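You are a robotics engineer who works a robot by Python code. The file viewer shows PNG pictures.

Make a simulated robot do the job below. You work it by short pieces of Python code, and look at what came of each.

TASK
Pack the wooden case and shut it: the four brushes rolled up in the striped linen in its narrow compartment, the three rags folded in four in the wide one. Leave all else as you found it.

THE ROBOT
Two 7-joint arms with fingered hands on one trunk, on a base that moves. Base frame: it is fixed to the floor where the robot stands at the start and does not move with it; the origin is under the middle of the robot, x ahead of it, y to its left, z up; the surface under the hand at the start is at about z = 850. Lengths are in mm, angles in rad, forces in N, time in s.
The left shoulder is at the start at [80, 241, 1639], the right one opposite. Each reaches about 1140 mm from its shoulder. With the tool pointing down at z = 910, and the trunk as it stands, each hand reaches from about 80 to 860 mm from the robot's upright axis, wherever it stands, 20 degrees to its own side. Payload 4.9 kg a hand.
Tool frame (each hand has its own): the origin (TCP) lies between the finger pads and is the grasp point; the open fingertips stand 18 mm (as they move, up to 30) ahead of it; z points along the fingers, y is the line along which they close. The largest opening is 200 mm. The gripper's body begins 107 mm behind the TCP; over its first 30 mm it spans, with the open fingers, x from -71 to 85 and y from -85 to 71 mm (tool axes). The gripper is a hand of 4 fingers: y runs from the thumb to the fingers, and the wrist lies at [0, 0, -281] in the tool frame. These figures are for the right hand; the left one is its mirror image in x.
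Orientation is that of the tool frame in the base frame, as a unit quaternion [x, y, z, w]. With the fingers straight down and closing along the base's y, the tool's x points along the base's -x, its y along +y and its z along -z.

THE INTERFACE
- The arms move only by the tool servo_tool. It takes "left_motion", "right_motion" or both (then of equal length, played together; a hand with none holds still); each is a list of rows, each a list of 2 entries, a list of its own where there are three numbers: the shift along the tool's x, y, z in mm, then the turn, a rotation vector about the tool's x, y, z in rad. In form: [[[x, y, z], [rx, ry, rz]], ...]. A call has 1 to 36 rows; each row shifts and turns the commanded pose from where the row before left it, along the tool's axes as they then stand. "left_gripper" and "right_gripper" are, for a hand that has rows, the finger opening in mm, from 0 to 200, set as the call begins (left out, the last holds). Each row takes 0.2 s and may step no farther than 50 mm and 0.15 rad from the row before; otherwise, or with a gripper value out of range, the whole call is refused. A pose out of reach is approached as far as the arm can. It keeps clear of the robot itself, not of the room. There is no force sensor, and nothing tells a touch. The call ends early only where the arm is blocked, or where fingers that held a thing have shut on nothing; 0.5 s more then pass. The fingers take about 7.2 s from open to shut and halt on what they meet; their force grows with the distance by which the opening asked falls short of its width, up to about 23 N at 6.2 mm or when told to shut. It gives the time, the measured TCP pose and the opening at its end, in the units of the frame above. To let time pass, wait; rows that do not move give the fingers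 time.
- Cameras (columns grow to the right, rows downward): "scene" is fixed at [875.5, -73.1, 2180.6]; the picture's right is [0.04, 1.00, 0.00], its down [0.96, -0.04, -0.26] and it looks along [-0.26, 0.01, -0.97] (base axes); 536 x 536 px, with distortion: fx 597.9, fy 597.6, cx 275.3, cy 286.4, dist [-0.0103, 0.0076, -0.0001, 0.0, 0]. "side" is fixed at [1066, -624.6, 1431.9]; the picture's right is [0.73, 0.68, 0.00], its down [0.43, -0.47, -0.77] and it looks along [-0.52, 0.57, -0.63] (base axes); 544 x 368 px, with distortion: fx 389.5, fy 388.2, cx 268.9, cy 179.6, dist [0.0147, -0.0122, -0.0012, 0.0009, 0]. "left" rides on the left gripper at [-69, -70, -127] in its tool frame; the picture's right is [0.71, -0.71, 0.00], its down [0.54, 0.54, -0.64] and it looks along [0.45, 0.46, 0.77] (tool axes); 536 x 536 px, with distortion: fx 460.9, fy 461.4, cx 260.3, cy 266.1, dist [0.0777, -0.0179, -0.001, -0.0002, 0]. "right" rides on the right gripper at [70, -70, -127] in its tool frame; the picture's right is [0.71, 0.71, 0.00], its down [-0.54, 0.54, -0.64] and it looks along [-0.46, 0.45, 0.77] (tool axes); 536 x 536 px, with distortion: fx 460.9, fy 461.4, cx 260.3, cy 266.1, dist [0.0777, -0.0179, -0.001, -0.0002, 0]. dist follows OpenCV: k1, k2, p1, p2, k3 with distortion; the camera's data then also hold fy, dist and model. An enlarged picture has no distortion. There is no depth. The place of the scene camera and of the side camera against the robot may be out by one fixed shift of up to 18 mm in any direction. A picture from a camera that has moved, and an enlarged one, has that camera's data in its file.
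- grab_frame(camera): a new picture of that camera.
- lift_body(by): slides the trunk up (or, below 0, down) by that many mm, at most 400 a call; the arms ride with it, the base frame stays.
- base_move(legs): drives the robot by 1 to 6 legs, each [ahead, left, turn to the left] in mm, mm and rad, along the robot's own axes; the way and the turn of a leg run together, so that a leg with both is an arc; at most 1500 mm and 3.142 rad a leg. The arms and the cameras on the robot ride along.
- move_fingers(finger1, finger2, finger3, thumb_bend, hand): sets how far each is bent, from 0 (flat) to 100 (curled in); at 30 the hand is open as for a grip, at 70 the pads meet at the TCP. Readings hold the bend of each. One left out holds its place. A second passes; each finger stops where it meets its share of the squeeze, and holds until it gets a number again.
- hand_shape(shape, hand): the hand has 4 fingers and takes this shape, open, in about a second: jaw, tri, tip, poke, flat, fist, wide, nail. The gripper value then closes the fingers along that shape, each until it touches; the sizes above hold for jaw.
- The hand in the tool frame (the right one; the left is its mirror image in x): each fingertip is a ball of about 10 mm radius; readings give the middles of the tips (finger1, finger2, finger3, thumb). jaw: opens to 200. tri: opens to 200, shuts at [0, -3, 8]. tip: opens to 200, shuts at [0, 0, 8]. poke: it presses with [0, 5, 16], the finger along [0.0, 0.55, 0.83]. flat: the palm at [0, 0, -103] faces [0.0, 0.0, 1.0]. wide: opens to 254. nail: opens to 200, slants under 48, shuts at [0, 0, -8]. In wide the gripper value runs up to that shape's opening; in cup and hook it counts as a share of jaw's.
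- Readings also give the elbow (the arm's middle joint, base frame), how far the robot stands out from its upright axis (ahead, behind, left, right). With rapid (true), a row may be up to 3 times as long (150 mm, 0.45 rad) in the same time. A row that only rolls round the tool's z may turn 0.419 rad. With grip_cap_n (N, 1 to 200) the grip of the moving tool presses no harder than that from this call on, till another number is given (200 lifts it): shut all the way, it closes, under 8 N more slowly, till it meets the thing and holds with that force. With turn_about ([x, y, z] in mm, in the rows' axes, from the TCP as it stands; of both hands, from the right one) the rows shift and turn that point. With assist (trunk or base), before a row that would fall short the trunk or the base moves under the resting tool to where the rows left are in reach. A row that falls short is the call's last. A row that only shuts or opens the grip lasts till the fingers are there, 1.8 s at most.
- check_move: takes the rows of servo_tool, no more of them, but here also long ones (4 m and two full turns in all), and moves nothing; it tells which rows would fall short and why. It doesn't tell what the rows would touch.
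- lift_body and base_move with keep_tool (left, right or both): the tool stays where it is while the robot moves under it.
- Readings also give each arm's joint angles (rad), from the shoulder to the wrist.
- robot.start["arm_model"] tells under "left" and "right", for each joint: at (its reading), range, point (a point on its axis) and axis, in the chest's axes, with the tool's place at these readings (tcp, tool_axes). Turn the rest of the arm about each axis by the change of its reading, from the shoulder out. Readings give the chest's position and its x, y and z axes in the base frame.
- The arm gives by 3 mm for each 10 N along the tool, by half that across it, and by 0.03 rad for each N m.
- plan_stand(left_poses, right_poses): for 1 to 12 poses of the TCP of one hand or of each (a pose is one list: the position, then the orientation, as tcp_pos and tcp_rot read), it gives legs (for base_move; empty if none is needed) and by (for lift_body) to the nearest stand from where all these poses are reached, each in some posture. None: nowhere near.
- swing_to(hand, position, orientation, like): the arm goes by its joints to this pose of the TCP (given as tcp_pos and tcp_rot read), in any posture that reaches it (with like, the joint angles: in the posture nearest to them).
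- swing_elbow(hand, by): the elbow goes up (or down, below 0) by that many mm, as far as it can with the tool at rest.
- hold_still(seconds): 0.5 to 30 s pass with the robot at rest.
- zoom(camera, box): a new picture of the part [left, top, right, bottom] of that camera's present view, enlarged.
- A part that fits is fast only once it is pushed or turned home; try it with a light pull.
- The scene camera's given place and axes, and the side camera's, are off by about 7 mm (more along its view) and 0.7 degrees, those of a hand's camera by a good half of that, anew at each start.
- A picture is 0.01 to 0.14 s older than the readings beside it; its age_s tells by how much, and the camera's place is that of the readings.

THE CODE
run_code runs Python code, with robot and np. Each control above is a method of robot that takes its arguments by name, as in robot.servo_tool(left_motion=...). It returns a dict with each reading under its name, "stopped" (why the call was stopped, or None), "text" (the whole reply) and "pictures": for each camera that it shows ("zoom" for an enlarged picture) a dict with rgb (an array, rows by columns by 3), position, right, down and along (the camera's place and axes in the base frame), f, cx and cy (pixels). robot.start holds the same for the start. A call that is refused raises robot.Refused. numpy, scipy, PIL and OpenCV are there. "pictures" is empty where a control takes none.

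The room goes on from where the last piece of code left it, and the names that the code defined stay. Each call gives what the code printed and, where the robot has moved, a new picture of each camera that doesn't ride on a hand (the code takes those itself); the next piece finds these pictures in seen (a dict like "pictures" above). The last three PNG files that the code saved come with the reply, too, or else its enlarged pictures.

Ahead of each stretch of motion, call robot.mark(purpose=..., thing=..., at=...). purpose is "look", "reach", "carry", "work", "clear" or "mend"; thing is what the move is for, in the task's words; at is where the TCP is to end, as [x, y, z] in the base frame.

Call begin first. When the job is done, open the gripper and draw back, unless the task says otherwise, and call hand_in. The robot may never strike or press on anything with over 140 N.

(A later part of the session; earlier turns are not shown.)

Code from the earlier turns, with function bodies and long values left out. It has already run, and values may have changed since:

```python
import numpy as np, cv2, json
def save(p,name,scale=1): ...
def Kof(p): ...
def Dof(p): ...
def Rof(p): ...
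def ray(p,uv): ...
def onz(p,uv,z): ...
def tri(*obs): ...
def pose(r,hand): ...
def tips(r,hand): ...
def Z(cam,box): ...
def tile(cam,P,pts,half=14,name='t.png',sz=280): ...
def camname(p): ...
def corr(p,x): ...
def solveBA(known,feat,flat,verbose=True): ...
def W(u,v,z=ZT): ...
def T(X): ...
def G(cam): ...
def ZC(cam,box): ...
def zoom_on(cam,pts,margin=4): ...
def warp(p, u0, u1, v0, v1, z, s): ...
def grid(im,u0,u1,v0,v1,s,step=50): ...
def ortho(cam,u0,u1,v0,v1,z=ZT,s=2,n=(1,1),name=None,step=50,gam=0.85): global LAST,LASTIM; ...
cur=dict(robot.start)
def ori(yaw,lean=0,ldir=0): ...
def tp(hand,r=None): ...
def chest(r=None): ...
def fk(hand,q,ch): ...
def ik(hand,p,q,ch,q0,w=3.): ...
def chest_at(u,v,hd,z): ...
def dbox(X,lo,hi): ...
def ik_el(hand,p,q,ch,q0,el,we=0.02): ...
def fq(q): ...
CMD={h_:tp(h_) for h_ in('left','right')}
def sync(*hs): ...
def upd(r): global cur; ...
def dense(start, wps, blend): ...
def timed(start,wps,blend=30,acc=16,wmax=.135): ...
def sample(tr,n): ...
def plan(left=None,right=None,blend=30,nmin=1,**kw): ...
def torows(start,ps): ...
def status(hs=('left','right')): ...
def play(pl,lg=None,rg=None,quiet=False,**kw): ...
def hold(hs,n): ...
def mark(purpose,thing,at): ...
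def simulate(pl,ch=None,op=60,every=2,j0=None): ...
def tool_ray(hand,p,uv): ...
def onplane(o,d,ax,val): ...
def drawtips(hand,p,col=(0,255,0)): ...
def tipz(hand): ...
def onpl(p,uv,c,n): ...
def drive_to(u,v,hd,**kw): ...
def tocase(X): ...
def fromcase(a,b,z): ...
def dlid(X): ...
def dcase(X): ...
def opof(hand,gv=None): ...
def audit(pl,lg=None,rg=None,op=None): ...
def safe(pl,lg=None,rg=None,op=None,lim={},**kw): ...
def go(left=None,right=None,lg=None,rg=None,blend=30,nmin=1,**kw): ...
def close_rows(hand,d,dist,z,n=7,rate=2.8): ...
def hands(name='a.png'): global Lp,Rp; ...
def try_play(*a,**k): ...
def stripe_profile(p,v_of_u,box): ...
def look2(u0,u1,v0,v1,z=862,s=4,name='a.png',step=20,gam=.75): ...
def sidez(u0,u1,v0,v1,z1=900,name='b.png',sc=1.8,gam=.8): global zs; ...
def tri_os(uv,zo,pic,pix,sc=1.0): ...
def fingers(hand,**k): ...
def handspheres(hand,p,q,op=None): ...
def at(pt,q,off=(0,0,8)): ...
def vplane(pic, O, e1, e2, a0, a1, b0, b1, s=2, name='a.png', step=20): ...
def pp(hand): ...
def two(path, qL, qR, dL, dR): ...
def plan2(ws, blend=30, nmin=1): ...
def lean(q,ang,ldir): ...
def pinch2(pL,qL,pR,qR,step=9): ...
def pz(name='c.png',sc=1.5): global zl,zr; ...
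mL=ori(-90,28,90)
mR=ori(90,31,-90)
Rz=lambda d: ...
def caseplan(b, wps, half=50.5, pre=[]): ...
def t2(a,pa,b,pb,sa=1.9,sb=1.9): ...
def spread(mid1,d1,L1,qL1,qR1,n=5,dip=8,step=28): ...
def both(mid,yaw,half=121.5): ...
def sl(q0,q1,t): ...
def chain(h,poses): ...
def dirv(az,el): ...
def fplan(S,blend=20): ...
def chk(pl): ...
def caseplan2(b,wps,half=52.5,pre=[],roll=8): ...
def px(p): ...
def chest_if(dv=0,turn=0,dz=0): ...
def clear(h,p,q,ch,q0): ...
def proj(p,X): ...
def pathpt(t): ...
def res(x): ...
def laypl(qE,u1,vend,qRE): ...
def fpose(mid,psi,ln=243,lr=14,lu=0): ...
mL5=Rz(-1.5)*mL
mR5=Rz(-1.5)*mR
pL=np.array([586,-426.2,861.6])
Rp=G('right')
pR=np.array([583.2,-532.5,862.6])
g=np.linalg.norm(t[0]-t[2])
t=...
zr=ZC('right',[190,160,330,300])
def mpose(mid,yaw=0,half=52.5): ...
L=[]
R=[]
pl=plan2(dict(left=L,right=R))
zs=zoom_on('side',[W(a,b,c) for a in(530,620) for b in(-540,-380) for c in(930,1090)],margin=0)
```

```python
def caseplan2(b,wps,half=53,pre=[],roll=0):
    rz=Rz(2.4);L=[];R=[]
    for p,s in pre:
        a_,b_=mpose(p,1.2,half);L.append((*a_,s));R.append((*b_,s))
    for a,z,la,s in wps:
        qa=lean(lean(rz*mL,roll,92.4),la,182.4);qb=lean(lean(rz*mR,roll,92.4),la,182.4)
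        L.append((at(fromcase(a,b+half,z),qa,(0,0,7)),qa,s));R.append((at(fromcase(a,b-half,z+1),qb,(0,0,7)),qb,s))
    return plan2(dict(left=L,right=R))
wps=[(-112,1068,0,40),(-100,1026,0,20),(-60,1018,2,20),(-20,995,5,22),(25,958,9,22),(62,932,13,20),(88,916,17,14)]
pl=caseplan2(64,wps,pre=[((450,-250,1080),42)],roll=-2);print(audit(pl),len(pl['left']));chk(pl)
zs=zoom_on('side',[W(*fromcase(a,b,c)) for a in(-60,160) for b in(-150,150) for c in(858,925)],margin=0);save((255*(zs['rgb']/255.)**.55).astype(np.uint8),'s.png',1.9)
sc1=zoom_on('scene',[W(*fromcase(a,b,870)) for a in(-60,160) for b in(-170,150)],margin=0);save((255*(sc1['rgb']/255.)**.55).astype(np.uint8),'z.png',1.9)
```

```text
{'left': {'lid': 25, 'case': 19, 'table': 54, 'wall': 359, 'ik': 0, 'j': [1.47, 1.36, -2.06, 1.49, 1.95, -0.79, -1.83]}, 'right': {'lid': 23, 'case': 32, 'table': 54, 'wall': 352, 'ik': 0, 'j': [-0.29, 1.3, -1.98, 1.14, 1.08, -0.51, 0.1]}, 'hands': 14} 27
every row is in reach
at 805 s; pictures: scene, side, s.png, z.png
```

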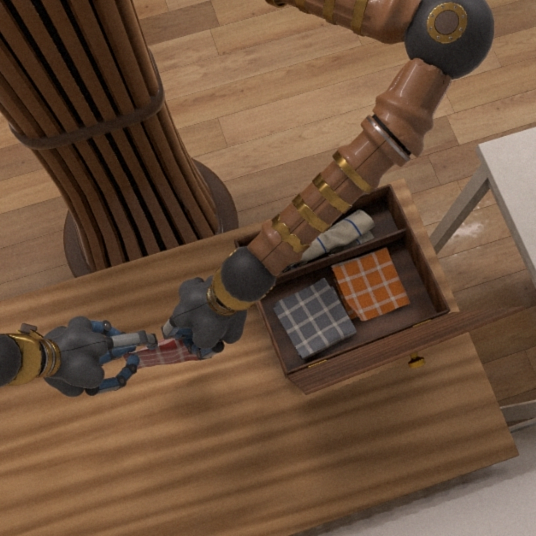

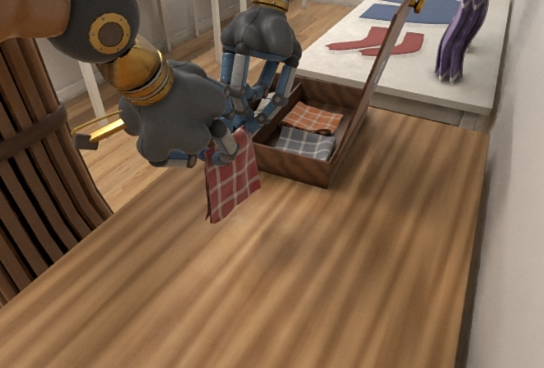

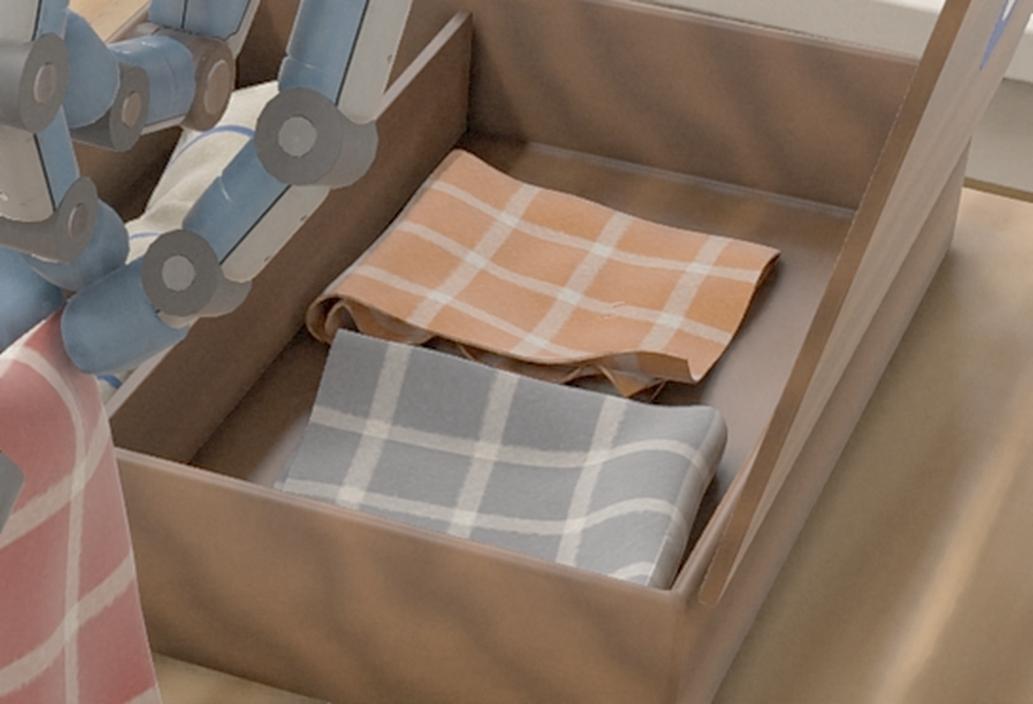

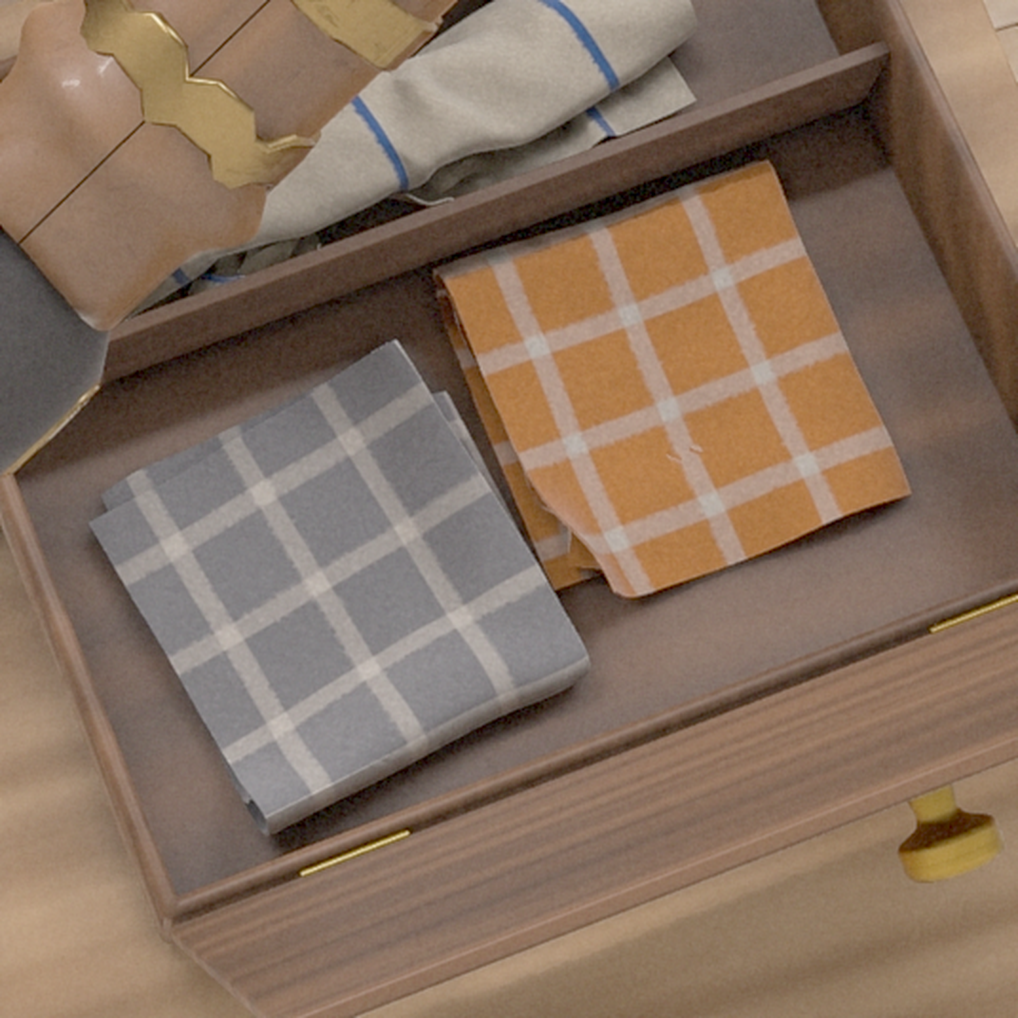

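```python
for nm,a,b in(('near F corner',(461,150),(768,162)),('far F corner',(779,251),(910,494)),('c1',(509,219),(721,277)),('c2',(604,250),(764,371)),('c3',(700,267),(806,465)),('c4',(440,298),(538,347)),('c5',(664,320),(707,505)),('grey fold',(708,408),(590,660)),('grey hem',(340,328),(397,340))):
    X,e=t2(zs,a,sc1,b);print(nm,tocase(np.array([X]))[0].round(),e)
for b,roll in((72,-5),(78,-7)):
    pl=caseplan2(b,wps,pre=[((450,-250,1080),42)],roll=roll);print(audit(pl),len(pl['left']))
```

```text
near F corner [-32. 134. 873.] [1.8, 1.8]
far F corner [104. 134. 858.] [0.3, 0.3]
c1 [  2. 100. 867.] [1.3, 1.3]
c2 [ 41. 102. 861.] [1.3, 1.3]
c3 [ 81. 101. 864.] [0.8, 0.8]
c4 [  3.  23. 873.] [0.5, 0.5]
c5 [ 80.  60. 862.] [0.1, 0.1]
grey fold [118.  -7. 872.] [2.0, 2.0]
grey hem [-16. -28. 883.] [0.4, 0.4]
{'left': {'lid': 25, 'case': 19, 'table': 54, 'wall': 360, 'ik': 0, 'j': [1.47, 1.4, -2.09, 1.52, 1.91, -0.75, -1.76]}, 'right': {'lid': 22, 'case': 31, 'table': 54, 'wall': 351, 'ik': 0, 'j': [-0.28, 1.28, -1.97, 1.13, 1.06, -0.45, 0.09]}, 'hands': 12} 27
{'left': {'lid': 26, 'case': 20, 'table': 54, 'wall': 360, 'ik': 0, 'j': [1.46, 1.42, -2.11, 1.54, 1.87, -0.72, -1.72]}, 'right': {'lid': 22, 'case': 31, 'table': 54, 'wall': 351, 'ik': 0, 'j': [-0.28, 1.27, -1.97, 1.12, 1.06, -0.41, 0.08]}, 'hands': 11} 28
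at 805 s; pictures: none, as the robot has not moved
```

```python
wps=[(-112,1068,0,40),(-100,1026,0,20),(-60,1018,2,20),(-20,995,5,22),(25,957,9,22),(62,926,14,20),(91,903,18,14)]
pl=caseplan2(76,wps,pre=[((450,-250,1080),42)],roll=-5);print(audit(pl),len(pl['left']));assert chk(pl)
mark('carry','red rag',fromcase(91,20,910))
safe(pl,lim=dict(hands=4,case=6))
zs=zoom_on('side',[W(*fromcase(a,b,c)) for a in(-70,160) for b in(-30,170) for c in(858,950)],margin=0);save((255*(zs['rgb']/255.)**.55).astype(np.uint8),'s.png',1.8);hands('h.png')
ortho('scene',440,700,-120,150,z=875,s=3.4,name='o.png',step=50,gam=.55)
```

```text
{'left': {'lid': 21, 'case': 5, 'table': 41, 'wall': 358, 'ik': 0, 'j': [1.47, 1.37, -2.09, 1.49, 1.9, -0.74, -1.8]}, 'right': {'lid': 18, 'case': 26, 'table': 41, 'wall': 349, 'ik': 0, 'j': [-0.31, 1.26, -1.98, 1.08, 1.04, -0.43, 0.09]}, 'hands': 12} 28
every row is in reach
NOT MOVED {'left': {'lid': 21, 'case': 5, 'table': 41, 'wall': 358, 'ik': 0, 'j': [1.47, 1.37, -2.09, 1.49, 1.9, -0.74, -1.8]}, 'right': {'lid': 18, 'case': 26, 'table': 41, 'wall': 349, 'ik': 0, 'j': [-0.31, 1.26, -1.98, 1.08, 1.04, -0.43, 0.09]}, 'hands': 12}
Traceback (most recent call last):
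  File "code265", line 4, in <module>
    safe(pl,lim=dict(hands=4,case=6))
    ~~~~^^^^^^^^^^^^^^^^^^^^^^^^^^^^^
  File "code39", line 38, in safe
    if bad: print('NOT MOVED',a);raise RuntimeError('clearance')
                                 ^^^^^^^^^^^^^^^^^^^^^^^^^^^^^^^
RuntimeError: clearance
at 809 s; pictures: scene, side
```

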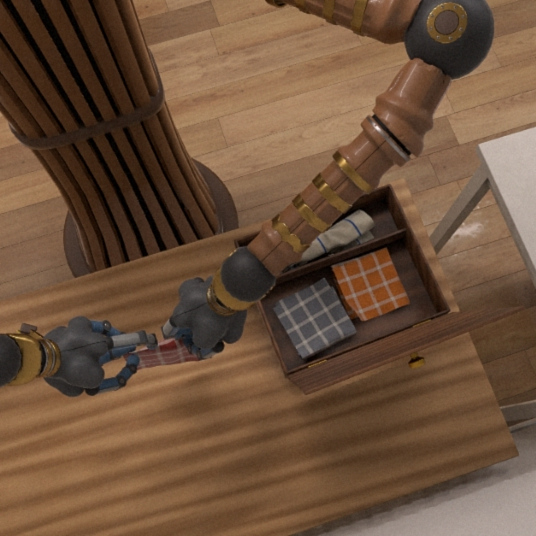

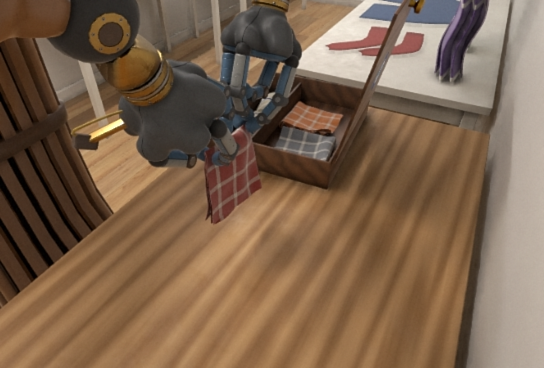

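```python
wps[-1]=(91,907,18,14)
pl=caseplan2(73,wps,pre=[((450,-250,1080),42)],roll=-6);print(audit(pl),len(pl['left']));assert chk(pl)
mark('carry','red rag',fromcase(91,20,914))
safe(pl,lim=dict(hands=4,case=8))
zs=zoom_on('side',[W(*fromcase(a,b,c)) for a in(-70,160) for b in(-30,170) for c in(858,950)],margin=0);save((255*(zs['rgb']/255.)**.55).astype(np.uint8),'s.png',1.8);hands('h.png')
ortho('scene',440,700,-120,150,z=875,s=3.4,name='o.png',step=50,gam=.55)
```

```text
{'left': {'lid': 22, 'case': 11, 'table': 45, 'wall': 358, 'ik': 0, 'j': [1.46, 1.39, -2.1, 1.52, 1.88, -0.72, -1.75]}, 'right': {'lid': 19, 'case': 26, 'table': 45, 'wall': 349, 'ik': 0, 'j': [-0.28, 1.26, -1.98, 1.11, 1.02, -0.42, 0.1]}, 'hands': 12} 28
every row is in reach
t 819.1 rows 28
left tcp [597.   71.9 912. ] off [-0.6 -1.3 -1.2] ang 0.002 w 52.9 fingers j [1.47, 1.4, -2.11, 1.54, 1.87, -0.71, -1.74] el [ 154.  189. 1380.]
right tcp [604.9 -40.2 913.1] off [ 2.3 -0.7 -0.2] ang 0.003 w 51.9 fingers j [-0.28, 1.27, -1.99, 1.13, 1.01, -0.42, 0.13] el [ 471. -572. 1331.]
at 819 s; pictures: scene, side, s.png, h.png, o.png
```

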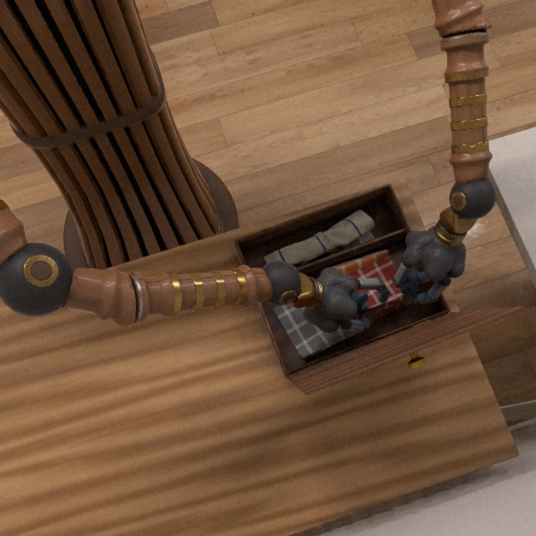

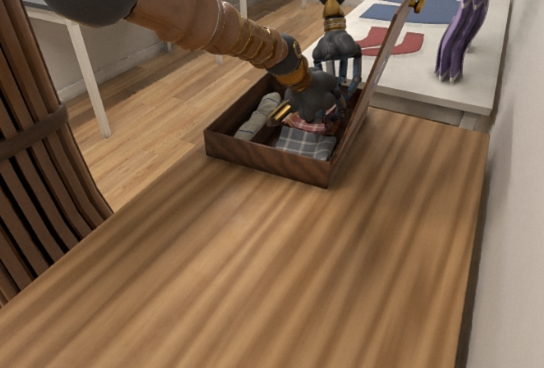

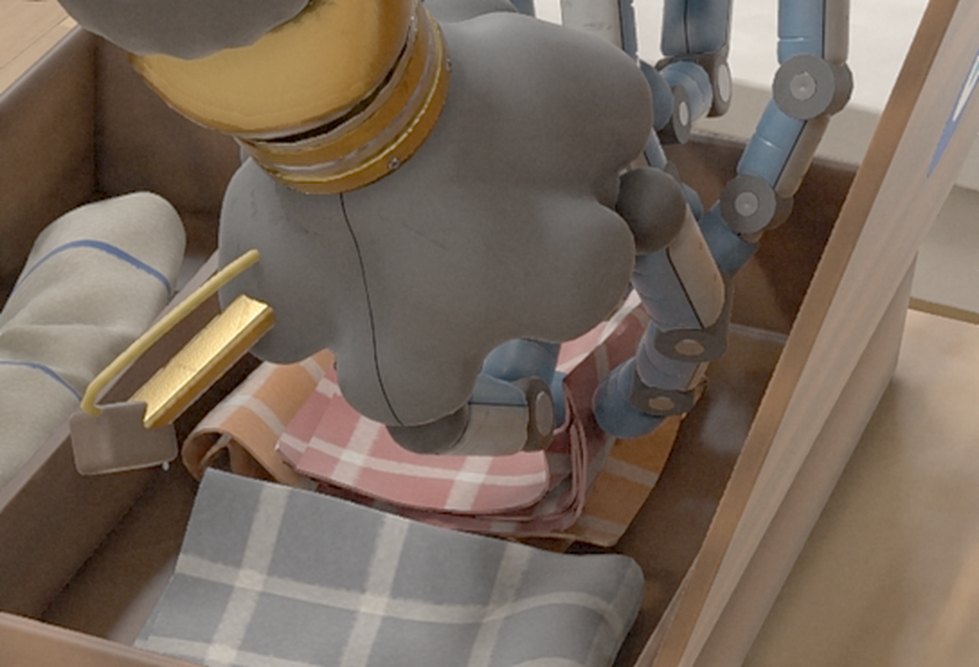

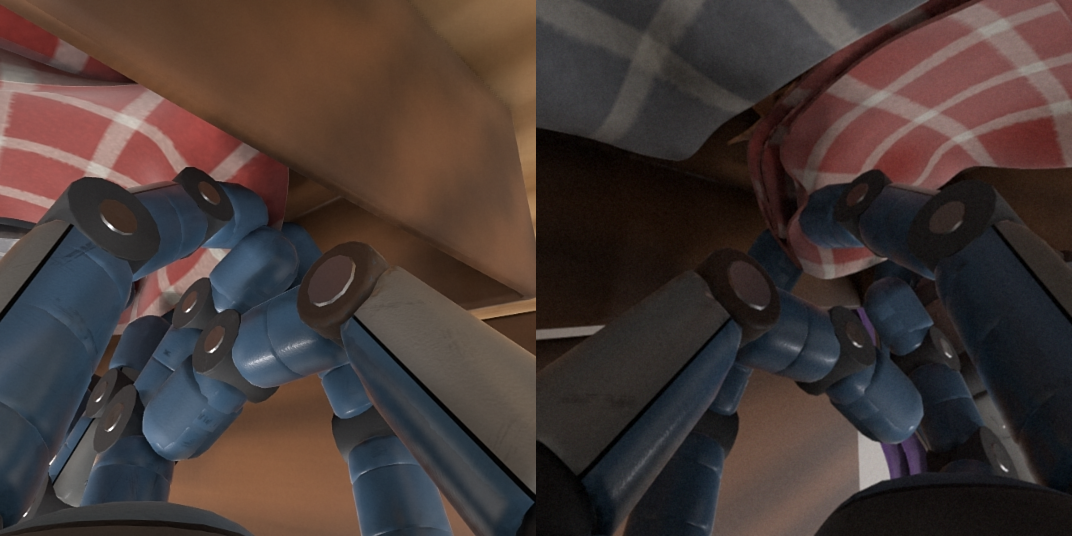

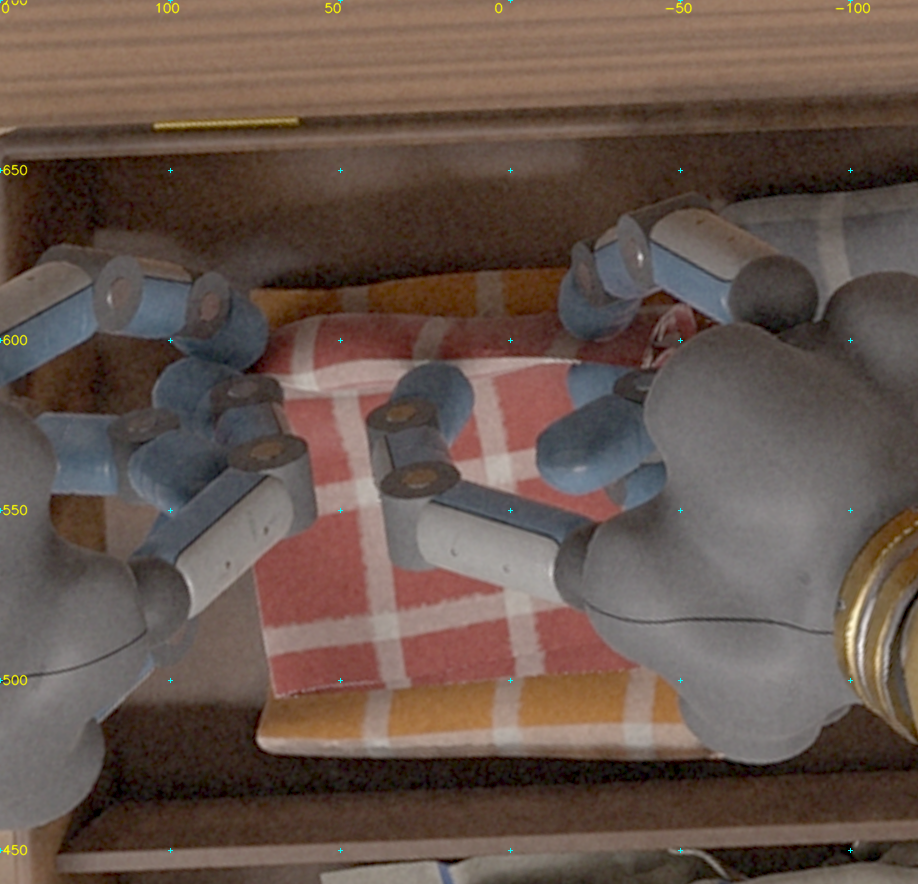

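```python
mark('clear','red rag',fromcase(97,20,980))
fingers('left',finger1=70,finger3=66);fingers('right',finger1=70,finger3=66)
p1=caseplan2(73,[(95,935,18,12),(98,980,18,25)],roll=-6)
qa,qb=p1['left'][-1][1],p1['right'][-1][1]
qU=ori(-35,12,150);rest=ori(60,20,-100)
L=[(p1['left'][len(p1['left'])//2][0],qa,12),(p1['left'][-1][0],qa,25),(at((560,90,1090),sl(qa,qU,.4)),sl(qa,qU,.4),40),(at((520,40,1200),qU),qU,40)]
R=[(p1['right'][len(p1['right'])//2][0],qb,12),(p1['right'][-1][0],qb,25),(at((540,-170,1040),sl(qb,rest,.4)),sl(qb,rest,.4),40),(at((480,-480,1050),rest),rest,45)]
pl=plan2(dict(left=L,right=R),blend=25);print(audit(pl),len(pl['left']));assert chk(pl)
safe(pl,lim=dict(hands=4,case=8))
zs=zoom_on('side',[W(*fromcase(a,b,c)) for a in(-160,160) for b in(-170,170) for c in(858,925)],margin=0);save((255*(zs['rgb']/255.)**.55).astype(np.uint8),'s.png',1.9);hands('h.png')
ortho('scene',340,700,-270,150,z=870,s=2.4,name='o.png',step=50,gam=.55)
```

```text
left 820.7 [[-9.8, 0.0, 8.2], [0.1, -3.5, -11.6], [20.1, 0.2, 7.8], [0.2, 33.2, -53.8]] [70.0, 79.0, 66.0, 100.0] None
right 821.9 [[10.4, 0.1, 7.5], [-0.2, 49.2, 7.8], [-20.3, -0.3, 7.7], [-0.4, 35.4, -48.9]] [70.0, 54.0, 66.0, 100.0] None
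{'left': {'lid': 19, 'case': 22, 'table': 54, 'wall': 348, 'ik': 0, 'j': [1.53, 2.15, -1.99, 2.11, 1.99, -0.75, -0.31]}, 'right': {'lid': 16, 'case': 24, 'table': 55, 'wall': 339, 'ik': 0, 'j': [0.66, 1.6, -2.01, 2.26, 1.19, -0.88, 0.65]}, 'hands': 11} 19
every row is in reach
t 826.2 rows 19
left tcp [ 517.6   40.6 1206.5] off [-0.9 -0.2 -1.3] ang 0.004 w 55.2 fingers j [1.64, 1.93, -1.8, 2.12, 1.8, -0.98, -0.22] el [  89.  183. 1626.]
right tcp [ 480.4 -482.8 1058.4] off [ 0.9 -0.1  0.9] ang 0.003 w 52.9 fingers j [0.65, 1.61, -2.01, 2.27, 1.18, -0.88, 0.68] el [ 453. -965. 1477.]
at 826 s; pictures: scene, side, s.png, h.png, o.png
```

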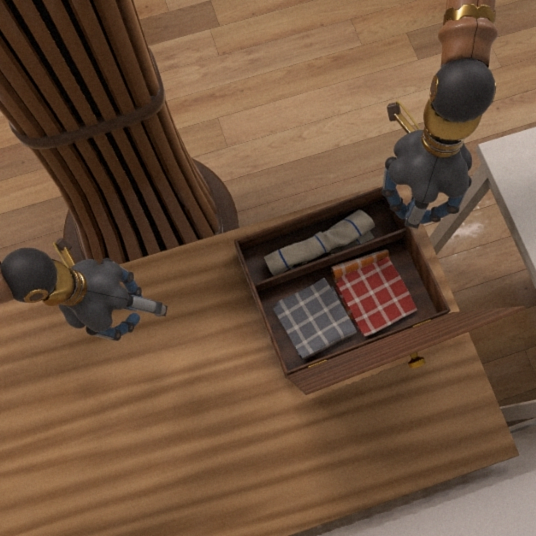

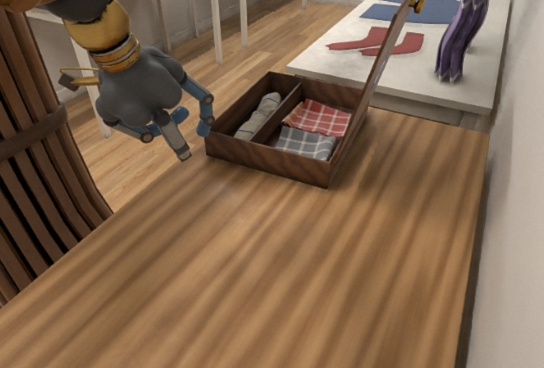

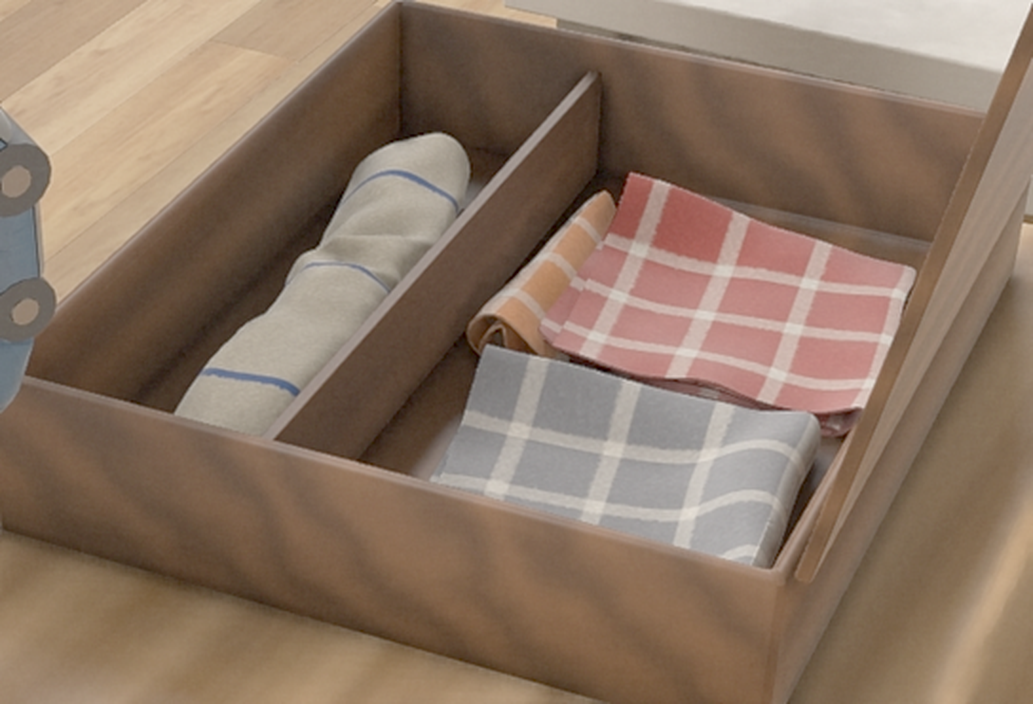

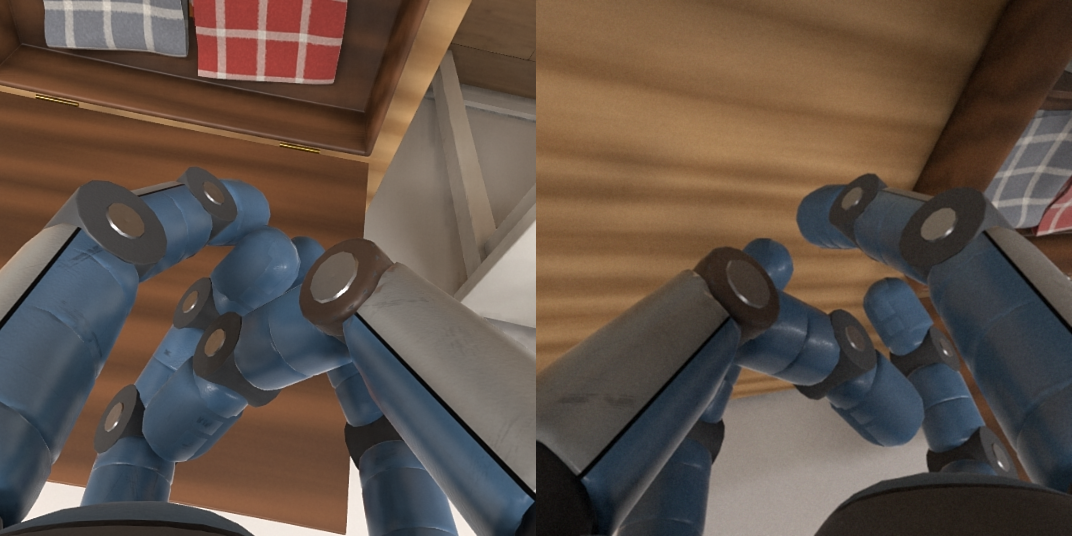

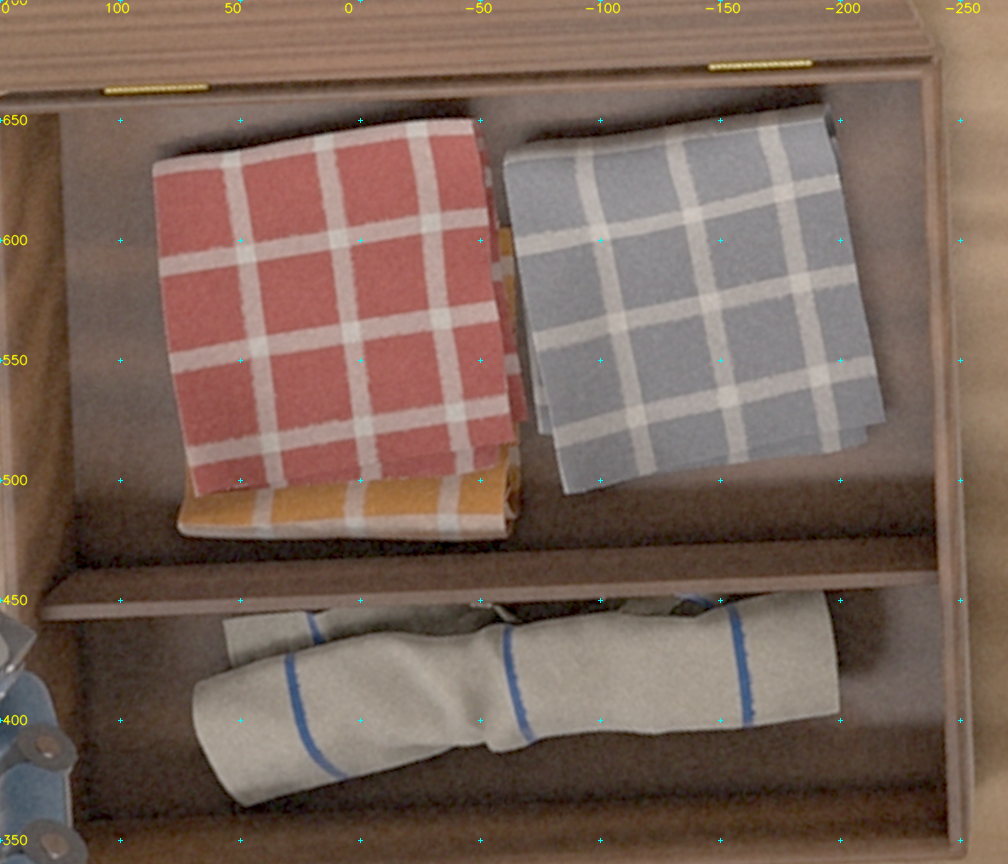

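```python
kp=[W(762+a,-55+b,1206+c) for a in(-30,30) for b in(-30,30) for c in(-30,40)]
ks=zoom_on('side',kp,margin=0);kc=zoom_on('scene',kp,margin=0)
save((255*(ks['rgb']/255.)**.55).astype(np.uint8),'s.png',1.5);save((255*(kc['rgb']/255.)**.55).astype(np.uint8),'z.png',1.5)
hl=ZC('left',[0,0,400,400]);hc=zoom_on('scene',[W(*fromcase(a,b,921)) for a in(120,200) for b in(-200,200)],margin=0)
save(np.hstack([(255*(z['rgb']/255.)**.55).astype(np.uint8) for z in (hl,hc)]),'h.png',1.8);print(hl['rgb'].shape,hc['rgb'].shape)
```

```text
(536, 536, 3) (536, 536, 3)
at 826 s; pictures: s.png, z.png, h.png
```

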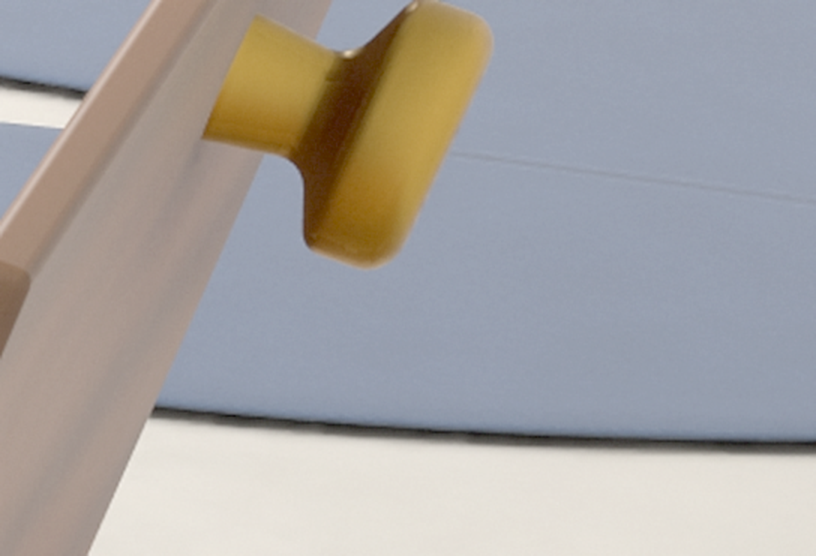

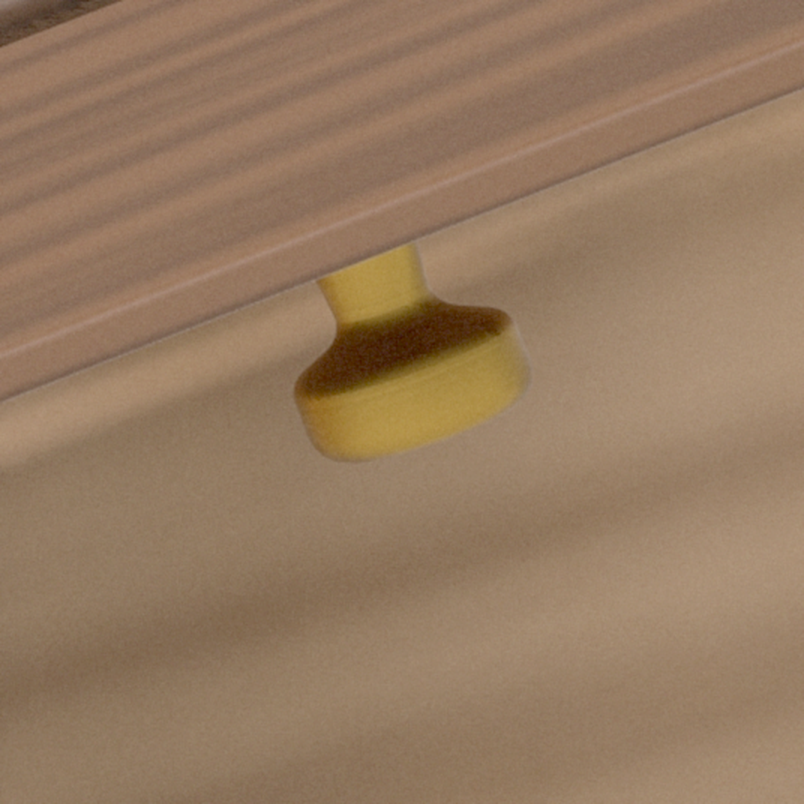

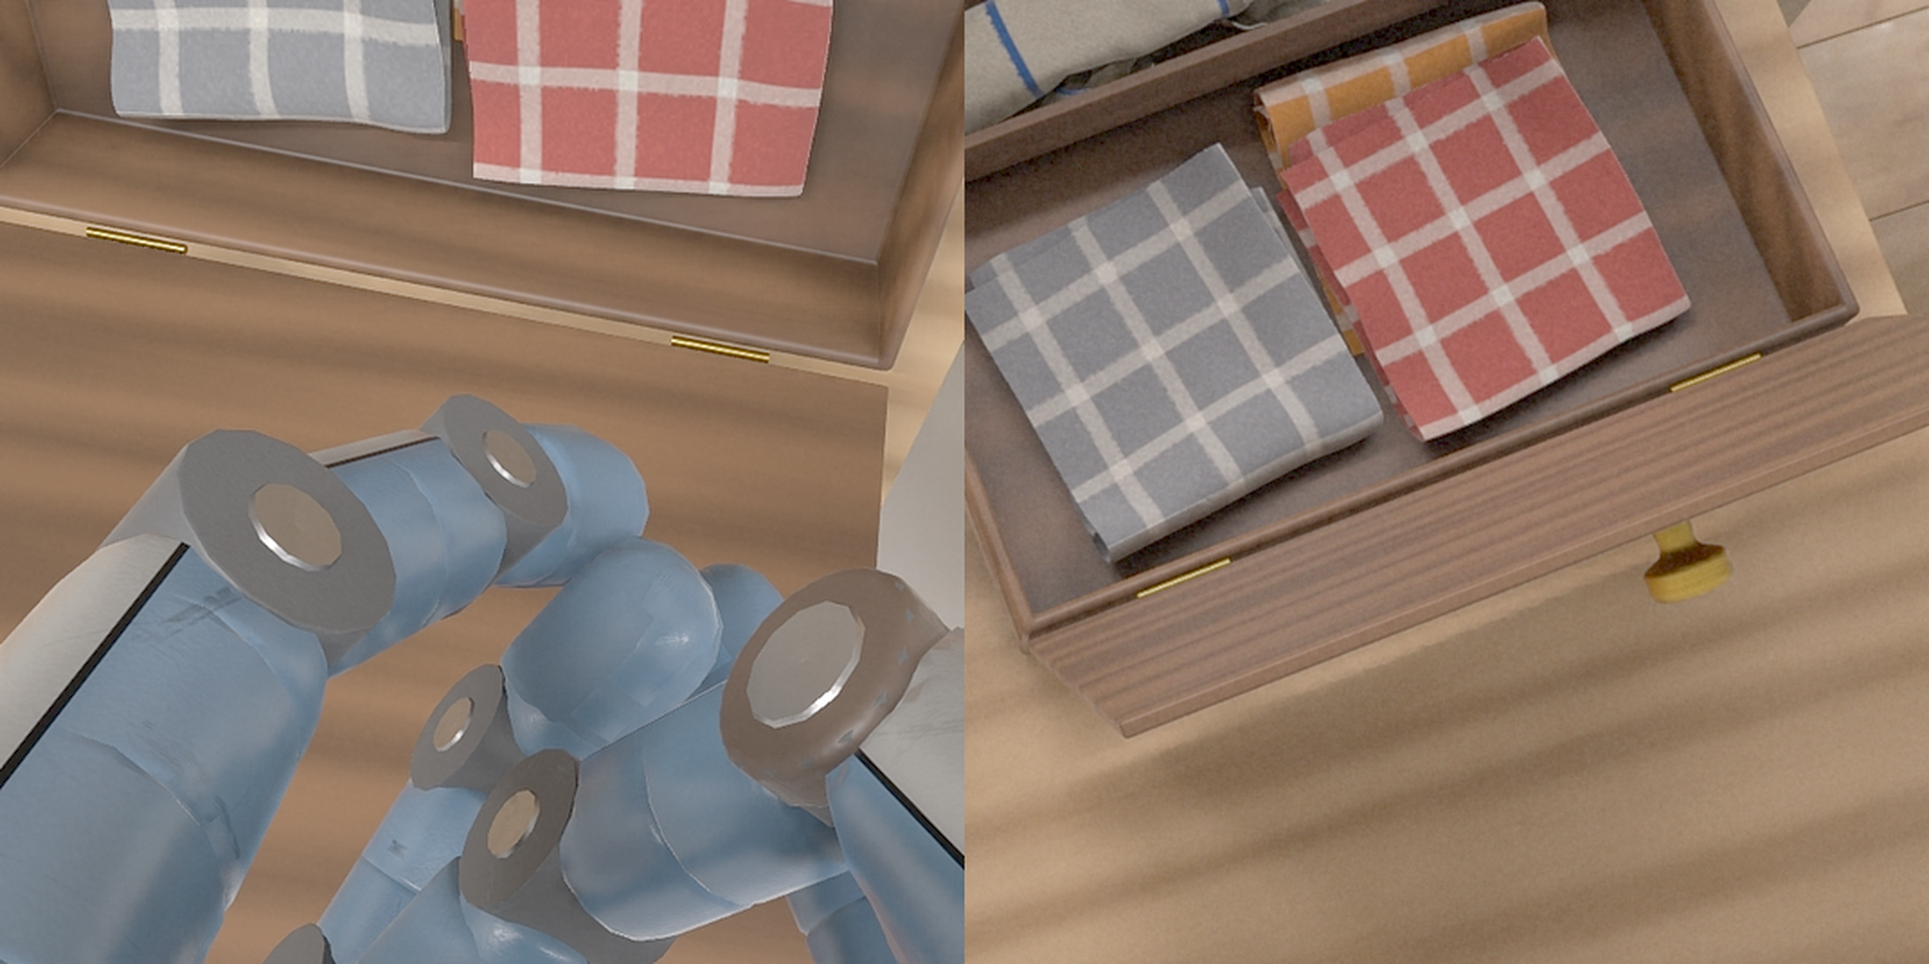

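```python
o=965
H=[]
for a,b in(((87,233),(1138-o,595)),((186,248),(1229-o,562)),((672,341),(1672-o,389)),((769,358),(1760-o,356))):
    X,e=t2(hl,a,hc,b,1.8,1.8);H.append(X);print(X,e,tocase(np.array([X]))[0].round(1))
K,e=t2(ks,(400,134),kc,(412,388),1.5,1.5);print('head',K,e,tocase(np.array([K]))[0].round(1))
N_,e=t2(ks,(320,105),kc,(385,312),1.5,1.5);print('neck',N_,e,tocase(np.array([N_]))[0].round(1))
d=np.linalg.norm(W(*K)-kc['position']);print('dia',np.hypot(530-297,345-420)/1.5/kc['f']*d,'thick',72/1.5/kc['f']*d)
d=np.linalg.norm(W(*K)-ks['position']);print('side: total',np.hypot(450-230,150-77)/1.5/ks['f']*d,'stem to head',np.hypot(360-230,120-77)/1.5/ks['f']*d,'dia',np.hypot(455-345,10-262)/1.5/ks['f']*d)
print('lid corner',t2(ks,(28,272),hc,(1128-o,738),1.5,1.8))
for nm,a,b in(('red fold',(474,178),(1422-o,439)),('red fold2',(803,193),(1690-o,306))):
    X,e=t2(hl,a,hc,b,1.8,1.8);print(nm,tocase(np.array([X]))[0].round(1),e)
```

```text
[ 679.6 -193.3  927.3] [0.4, 0.4] [ 159.8 -141.1  927.3]
[ 678.4 -153.3  925. ] [0.8, 0.8] [ 160.3 -101.1  925. ]
[670.3  46.8 927.1] [0.8, 0.8] [160.6  99.2 927.1]
[669.   87.  926.2] [1.2, 1.2] [161.  139.4 926.2]
head [ 762.   -49.5 1205. ] [1.2, 1.2] [ 248.2   -0.9 1205. ]
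neck [ 752.5  -49.6 1207. ] [1.3, 1.3] [ 238.7   -0.6 1207. ]
dia 30.79362425656635 thick 9.057933858210765
side: total 30.632572037135365 stem to head 18.095397982457357 dia 36.33720101753618
lid corner (array([ 754.4, -239.3, 1238.5]), [0.9, 0.9])
red fold [136.1   4.8 873.6] [0.2, 0.2]
red fold2 [122.7 141.3 862.4] [0.5, 0.5]
at 826 s; pictures: none, as the robot has not moved
```

```python
HA,HZ=160.4,926.
def knobpt(th,nrm=22.5,rad=291.2,b=-.9):
    t=np.radians(th);return fromcase(HA-rad*np.cos(t)+nrm*np.sin(t),b,HZ+rad*np.sin(t)+nrm*np.cos(t))
def kq(phi): return ori(2.4,phi,2.4)
def lidclear(h,p,q,th,F=None):
    keep=cur[h+'_fingertips']
    if F is not None: cur[h+'_fingertips']=F
    X,r=handspheres(h,np.array(p,float),q);cur[h+'_fingertips']=keep
    X=tocase(X);t=np.radians(th);d=X-[HA,0,HZ];a=d@[-np.cos(t),0,np.sin(t)];n=d@[np.sin(t),0,np.cos(t)]
    D=np.linalg.norm(np.c_[a-np.clip(a,0,322),n-np.clip(n,-4.5,5),X[:,1]-np.clip(X[:,1],-191,191)],axis=1)-r
    return round(D.min(),1),int(D.argmin())
Fo=[[-35,0,8],[0,49,8],[35,0,8],[0,35,-49]];Fc=[[-25,0,8],[0,49,8],[25,0,8],[0,35,-49]]
print(knobpt(102),knobpt(0))
for dz in(0,150):
  for phi0 in(16,22):
    ch=chest_if(dz=dz);qj=np.array(cur['left_joint angles']);print('dz',dz,'phi',phi0)
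    P=[(np.array([620,-20,1290.]),ori(-15,0,0),102),(knobpt(102)-80*kq(phi0).apply([0,0,1]),kq(phi0),102),(knobpt(102),kq(phi0),102)]+[(knobpt(th),kq(phi0+(-25-phi0)*(102-th)/102),th) for th in(85,65,45,22,0)]
    for pt,q,th in P:
        for _ in range(3): qj,e=ik('left',at(pt,q),q,ch,qj)
        print('  ',pt.round(),fq(qj),round(e),lidclear('left',at(pt,q),q,th,Fo),fk('left',qj,ch)[2][3].round())
```

```text
[ 756.8  -49.7 1206.2] [383.4 -65.4 948.5]
dz 0 phi 16
   [ 620.  -20. 1290.] [1.23, 2.08, -1.8, 1.81, 2.04, -1.26, 0.19] 0 (np.float64(73.8), 9) [ 246.  121. 1688.]
   [ 779.  -49. 1283.] [0.64, 1.85, -1.95, 0.89, 2.09, -1.74, 0.22] 0 (np.float64(44.2), 13) [ 446.   -9. 1586.]
   [ 757.  -50. 1206.] [0.71, 1.79, -1.98, 1.05, 2.05, -1.61, 0.29] 0 (np.float64(6.8), 6) [ 434.   19. 1561.]
   [ 671.  -53. 1218.] [0.98, 1.92, -1.91, 1.56, 2.01, -1.4, 0.49] 0 (np.float64(7.5), 5) [ 345.   94. 1615.]
   [ 572.  -57. 1199.] [1.24, 1.98, -1.86, 2.0, 1.86, -1.17, 0.69] 0 (np.float64(7.5), 13) [ 249.  142. 1644.]
   [ 484.  -61. 1148.] [1.44, 1.94, -1.91, 2.33, 1.52, -1.01, 0.92] 0 (np.float64(7.5), 5) [ 170.  176. 1626.]
   [ 413.  -64. 1056.] [1.64, 1.69, -2.11, 2.53, 0.91, -1.03, 1.1] 0 (np.float64(7.5), 5) [  80.  211. 1508.]
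   [383. -65. 948.] [1.83, 1.42, -2.41, 2.46, 0.37, -0.97, 1.08] 0 (np.float64(7.5), 5) [  -9.  193. 1381.]
dz 0 phi 22
   [ 620.  -20. 1290.] [1.23, 2.08, -1.8, 1.81, 2.04, -1.26, 0.19] 0 (np.float64(73.8), 9) [ 246.  121. 1688.]
   [ 787.  -48. 1280.] [0.5, 1.77, -1.96, 0.6, 2.04, -1.9, 0.1] 0 (np.float64(47.3), 5) [ 480.  -59. 1551.]
   [ 757.  -50. 1206.] [0.63, 1.74, -1.97, 0.88, 2.04, -1.76, 0.23] 0 (np.float64(7.5), 13) [ 456.   -8. 1536.]
   [ 671.  -53. 1218.] [0.94, 1.86, -1.88, 1.47, 2.02, -1.52, 0.47] 0 (np.float64(7.5), 5) [ 363.   88. 1594.]
   [ 572.  -57. 1199.] [1.21, 1.92, -1.83, 1.95, 1.87, -1.29, 0.67] 0 (np.float64(7.5), 13) [ 260.  147. 1620.]
   [ 484.  -61. 1148.] [1.43, 1.88, -1.86, 2.3, 1.55, -1.1, 0.88] 0 (np.float64(7.5), 5) [ 173.  184. 1602.]
   [ 413.  -64. 1056.] [1.65, 1.65, -2.08, 2.51, 0.95, -1.08, 1.06] 0 (np.float64(7.5), 5) [  76.  212. 1492.]
   [383. -65. 948.] [1.85, 1.4, -2.4, 2.46, 0.39, -0.99, 1.04] 0 (np.float64(7.5), 5) [ -20.  189. 1371.]
dz 150 phi 16
   [ 620.  -20. 1290.] [1.17, 1.88, -1.96, 1.83, 1.79, -1.13, 0.3] 0 (np.float64(73.8), 9) [ 279.  145. 1747.]
   [ 779.  -49. 1283.] [0.64, 1.66, -1.98, 0.9, 1.97, -1.59, 0.24] 0 (np.float64(44.2), 13) [ 456.   -2. 1652.]
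   [ 757.  -50. 1206.] [0.67, 1.59, -2.02, 0.98, 1.92, -1.48, 0.28] 0 (np.float64(6.8), 6) [ 448.   12. 1617.]
   [ 671.  -53. 1218.] [0.94, 1.7, -2.01, 1.52, 1.82, -1.28, 0.53] 0 (np.float64(7.5), 5) [ 368.  101. 1667.]
   [ 572.  -57. 1199.] [1.17, 1.74, -2.04, 1.95, 1.58, -1.09, 0.78] 0 (np.float64(7.5), 13) [ 282.  157. 1684.]
   [ 484.  -61. 1148.] [1.37, 1.65, -2.14, 2.22, 1.15, -1.01, 1.01] 0 (np.float64(7.5), 5) [ 198.  195. 1640.]
   [ 413.  -64. 1056.] [1.61, 1.43, -2.36, 2.3, 0.6, -0.98, 1.1] 0 (np.float64(7.5), 5) [  89.  202. 1533.]
   [383. -65. 948.] [1.86, 1.17, -2.56, 2.14, 0.19, -0.84, 1.01] 1 (np.float64(7.5), 5) [ -16.  152. 1423.]
dz 150 phi 22
   [ 620.  -20. 1290.] [1.17, 1.88, -1.96, 1.83, 1.79, -1.13, 0.3] 0 (np.float64(73.8), 9) [ 279.  145. 1747.]
   [ 787.  -48. 1280.] [0.5, 1.59, -1.97, 0.59, 1.95, -1.75, 0.1] 0 (np.float64(47.3), 5) [ 486.  -58. 1618.]
   [ 757.  -50. 1206.] [0.58, 1.53, -1.99, 0.77, 1.92, -1.63, 0.19] 0 (np.float64(7.5), 13) [ 468.  -24. 1592.]
   [ 671.  -53. 1218.] [0.9, 1.65, -1.97, 1.42, 1.84, -1.41, 0.49] 0 (np.float64(7.5), 5) [ 381.   91. 1646.]
   [ 572.  -57. 1199.] [1.16, 1.69, -2.0, 1.89, 1.61, -1.2, 0.73] 0 (np.float64(7.5), 13) [ 287.  157. 1663.]
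   [ 484.  -61. 1148.] [1.37, 1.61, -2.1, 2.19, 1.21, -1.08, 0.95] 0 (np.float64(7.5), 5) [ 198.  195. 1625.]
   [ 413.  -64. 1056.] [1.62, 1.4, -2.34, 2.29, 0.64, -1.02, 1.05] 0 (np.float64(7.5), 5) [  84.  200. 1524.]
   [383. -65. 948.] [1.86, 1.17, -2.56, 2.14, 0.19, -0.84, 1.01] 1 (np.float64(7.5), 5) [ -16.  152. 1423.]
at 826 s; pictures: none, as the robot has not moved
```

```python
q0=CMD['left'][1];qk=kq(19);zt=qk.apply([0,0,1]);K0=knobpt(102)
L=[(at((610,-10,1285),sl(q0,qk,.45)),sl(q0,qk,.45),40),(at((745,-45,1292),sl(q0,qk,.9)),sl(q0,qk,.9),35),(at(K0-48*zt,qk),qk,22)]
pl=plan(left=L,blend=20);print(min(lidclear('left',p,q,102,Fo) for p,q in pl['left']),audit(pl),len(pl['left']))
# the whole sequence, for reach only
arc=[(at(knobpt(th),kq(19-24*(102-th)/102)),kq(19-24*(102-th)/102)) for th in np.linspace(102,0,19)]
full=dict(left=pl['left']+[(at(K0-24*zt,qk),qk)]+arc);print(len(full['left']));assert chk(full)
mark('reach','wooden case',at(K0,qk))
fingers('left',finger1=60,finger2=54,finger3=60)
safe(pl)
print(cur['left_fingertips'],tipz('left'))
kl=ZC('left',[130,60,400,330]);save((255*(kl['rgb']/255.)**.55).astype(np.uint8),'l.png',1.6)
ks=zoom_on('side',[W(762+a,-55+b,1206+c) for a in(-50,60) for b in(-50,50) for c in(-30,60)],margin=0);save((255*(ks['rgb']/255.)**.55).astype(np.uint8),'s.png',1.5)
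```

```text
(np.float64(18.7), 5) {'left': {'lid': 16, 'case': 284, 'table': 348, 'wall': 100, 'ik': 0, 'j': [0.61, 1.82, -2.03, 0.86, 2.13, -1.73, 0.2]}, 'hands': 407} 12
32
every row is in reach
left 827.5 [[-28.7, -0.6, 9.0], [0.0, 27.1, 3.5], [34.6, 0.2, 8.3], [0.5, 34.1, -50.1]] [62.0, 65.0, 60.0, 100.0] None
t 830.4 rows 12
left tcp [ 774.8  -49.5 1258.5] off [-0.2 -0.5 -0.6] ang 0.004 w 60.1 fingers j [0.66, 1.79, -1.91, 0.91, 2.04, -1.77, 0.24] el [ 447.   -4. 1564.]
[[-35.0, 0.2, 7.3], [-0.4, 49.7, 8.1], [34.6, 0.2, 8.3], [-0.3, 35.0, -48.2]] [[ 774.2  -84.5 1251.6]
 [ 819.1  -47.9 1234.6]
 [ 770.7  -15.  1250.5]
 [ 823.6  -47.5 1292.6]]
at 830 s; pictures: scene, side, l.png, s.png
```

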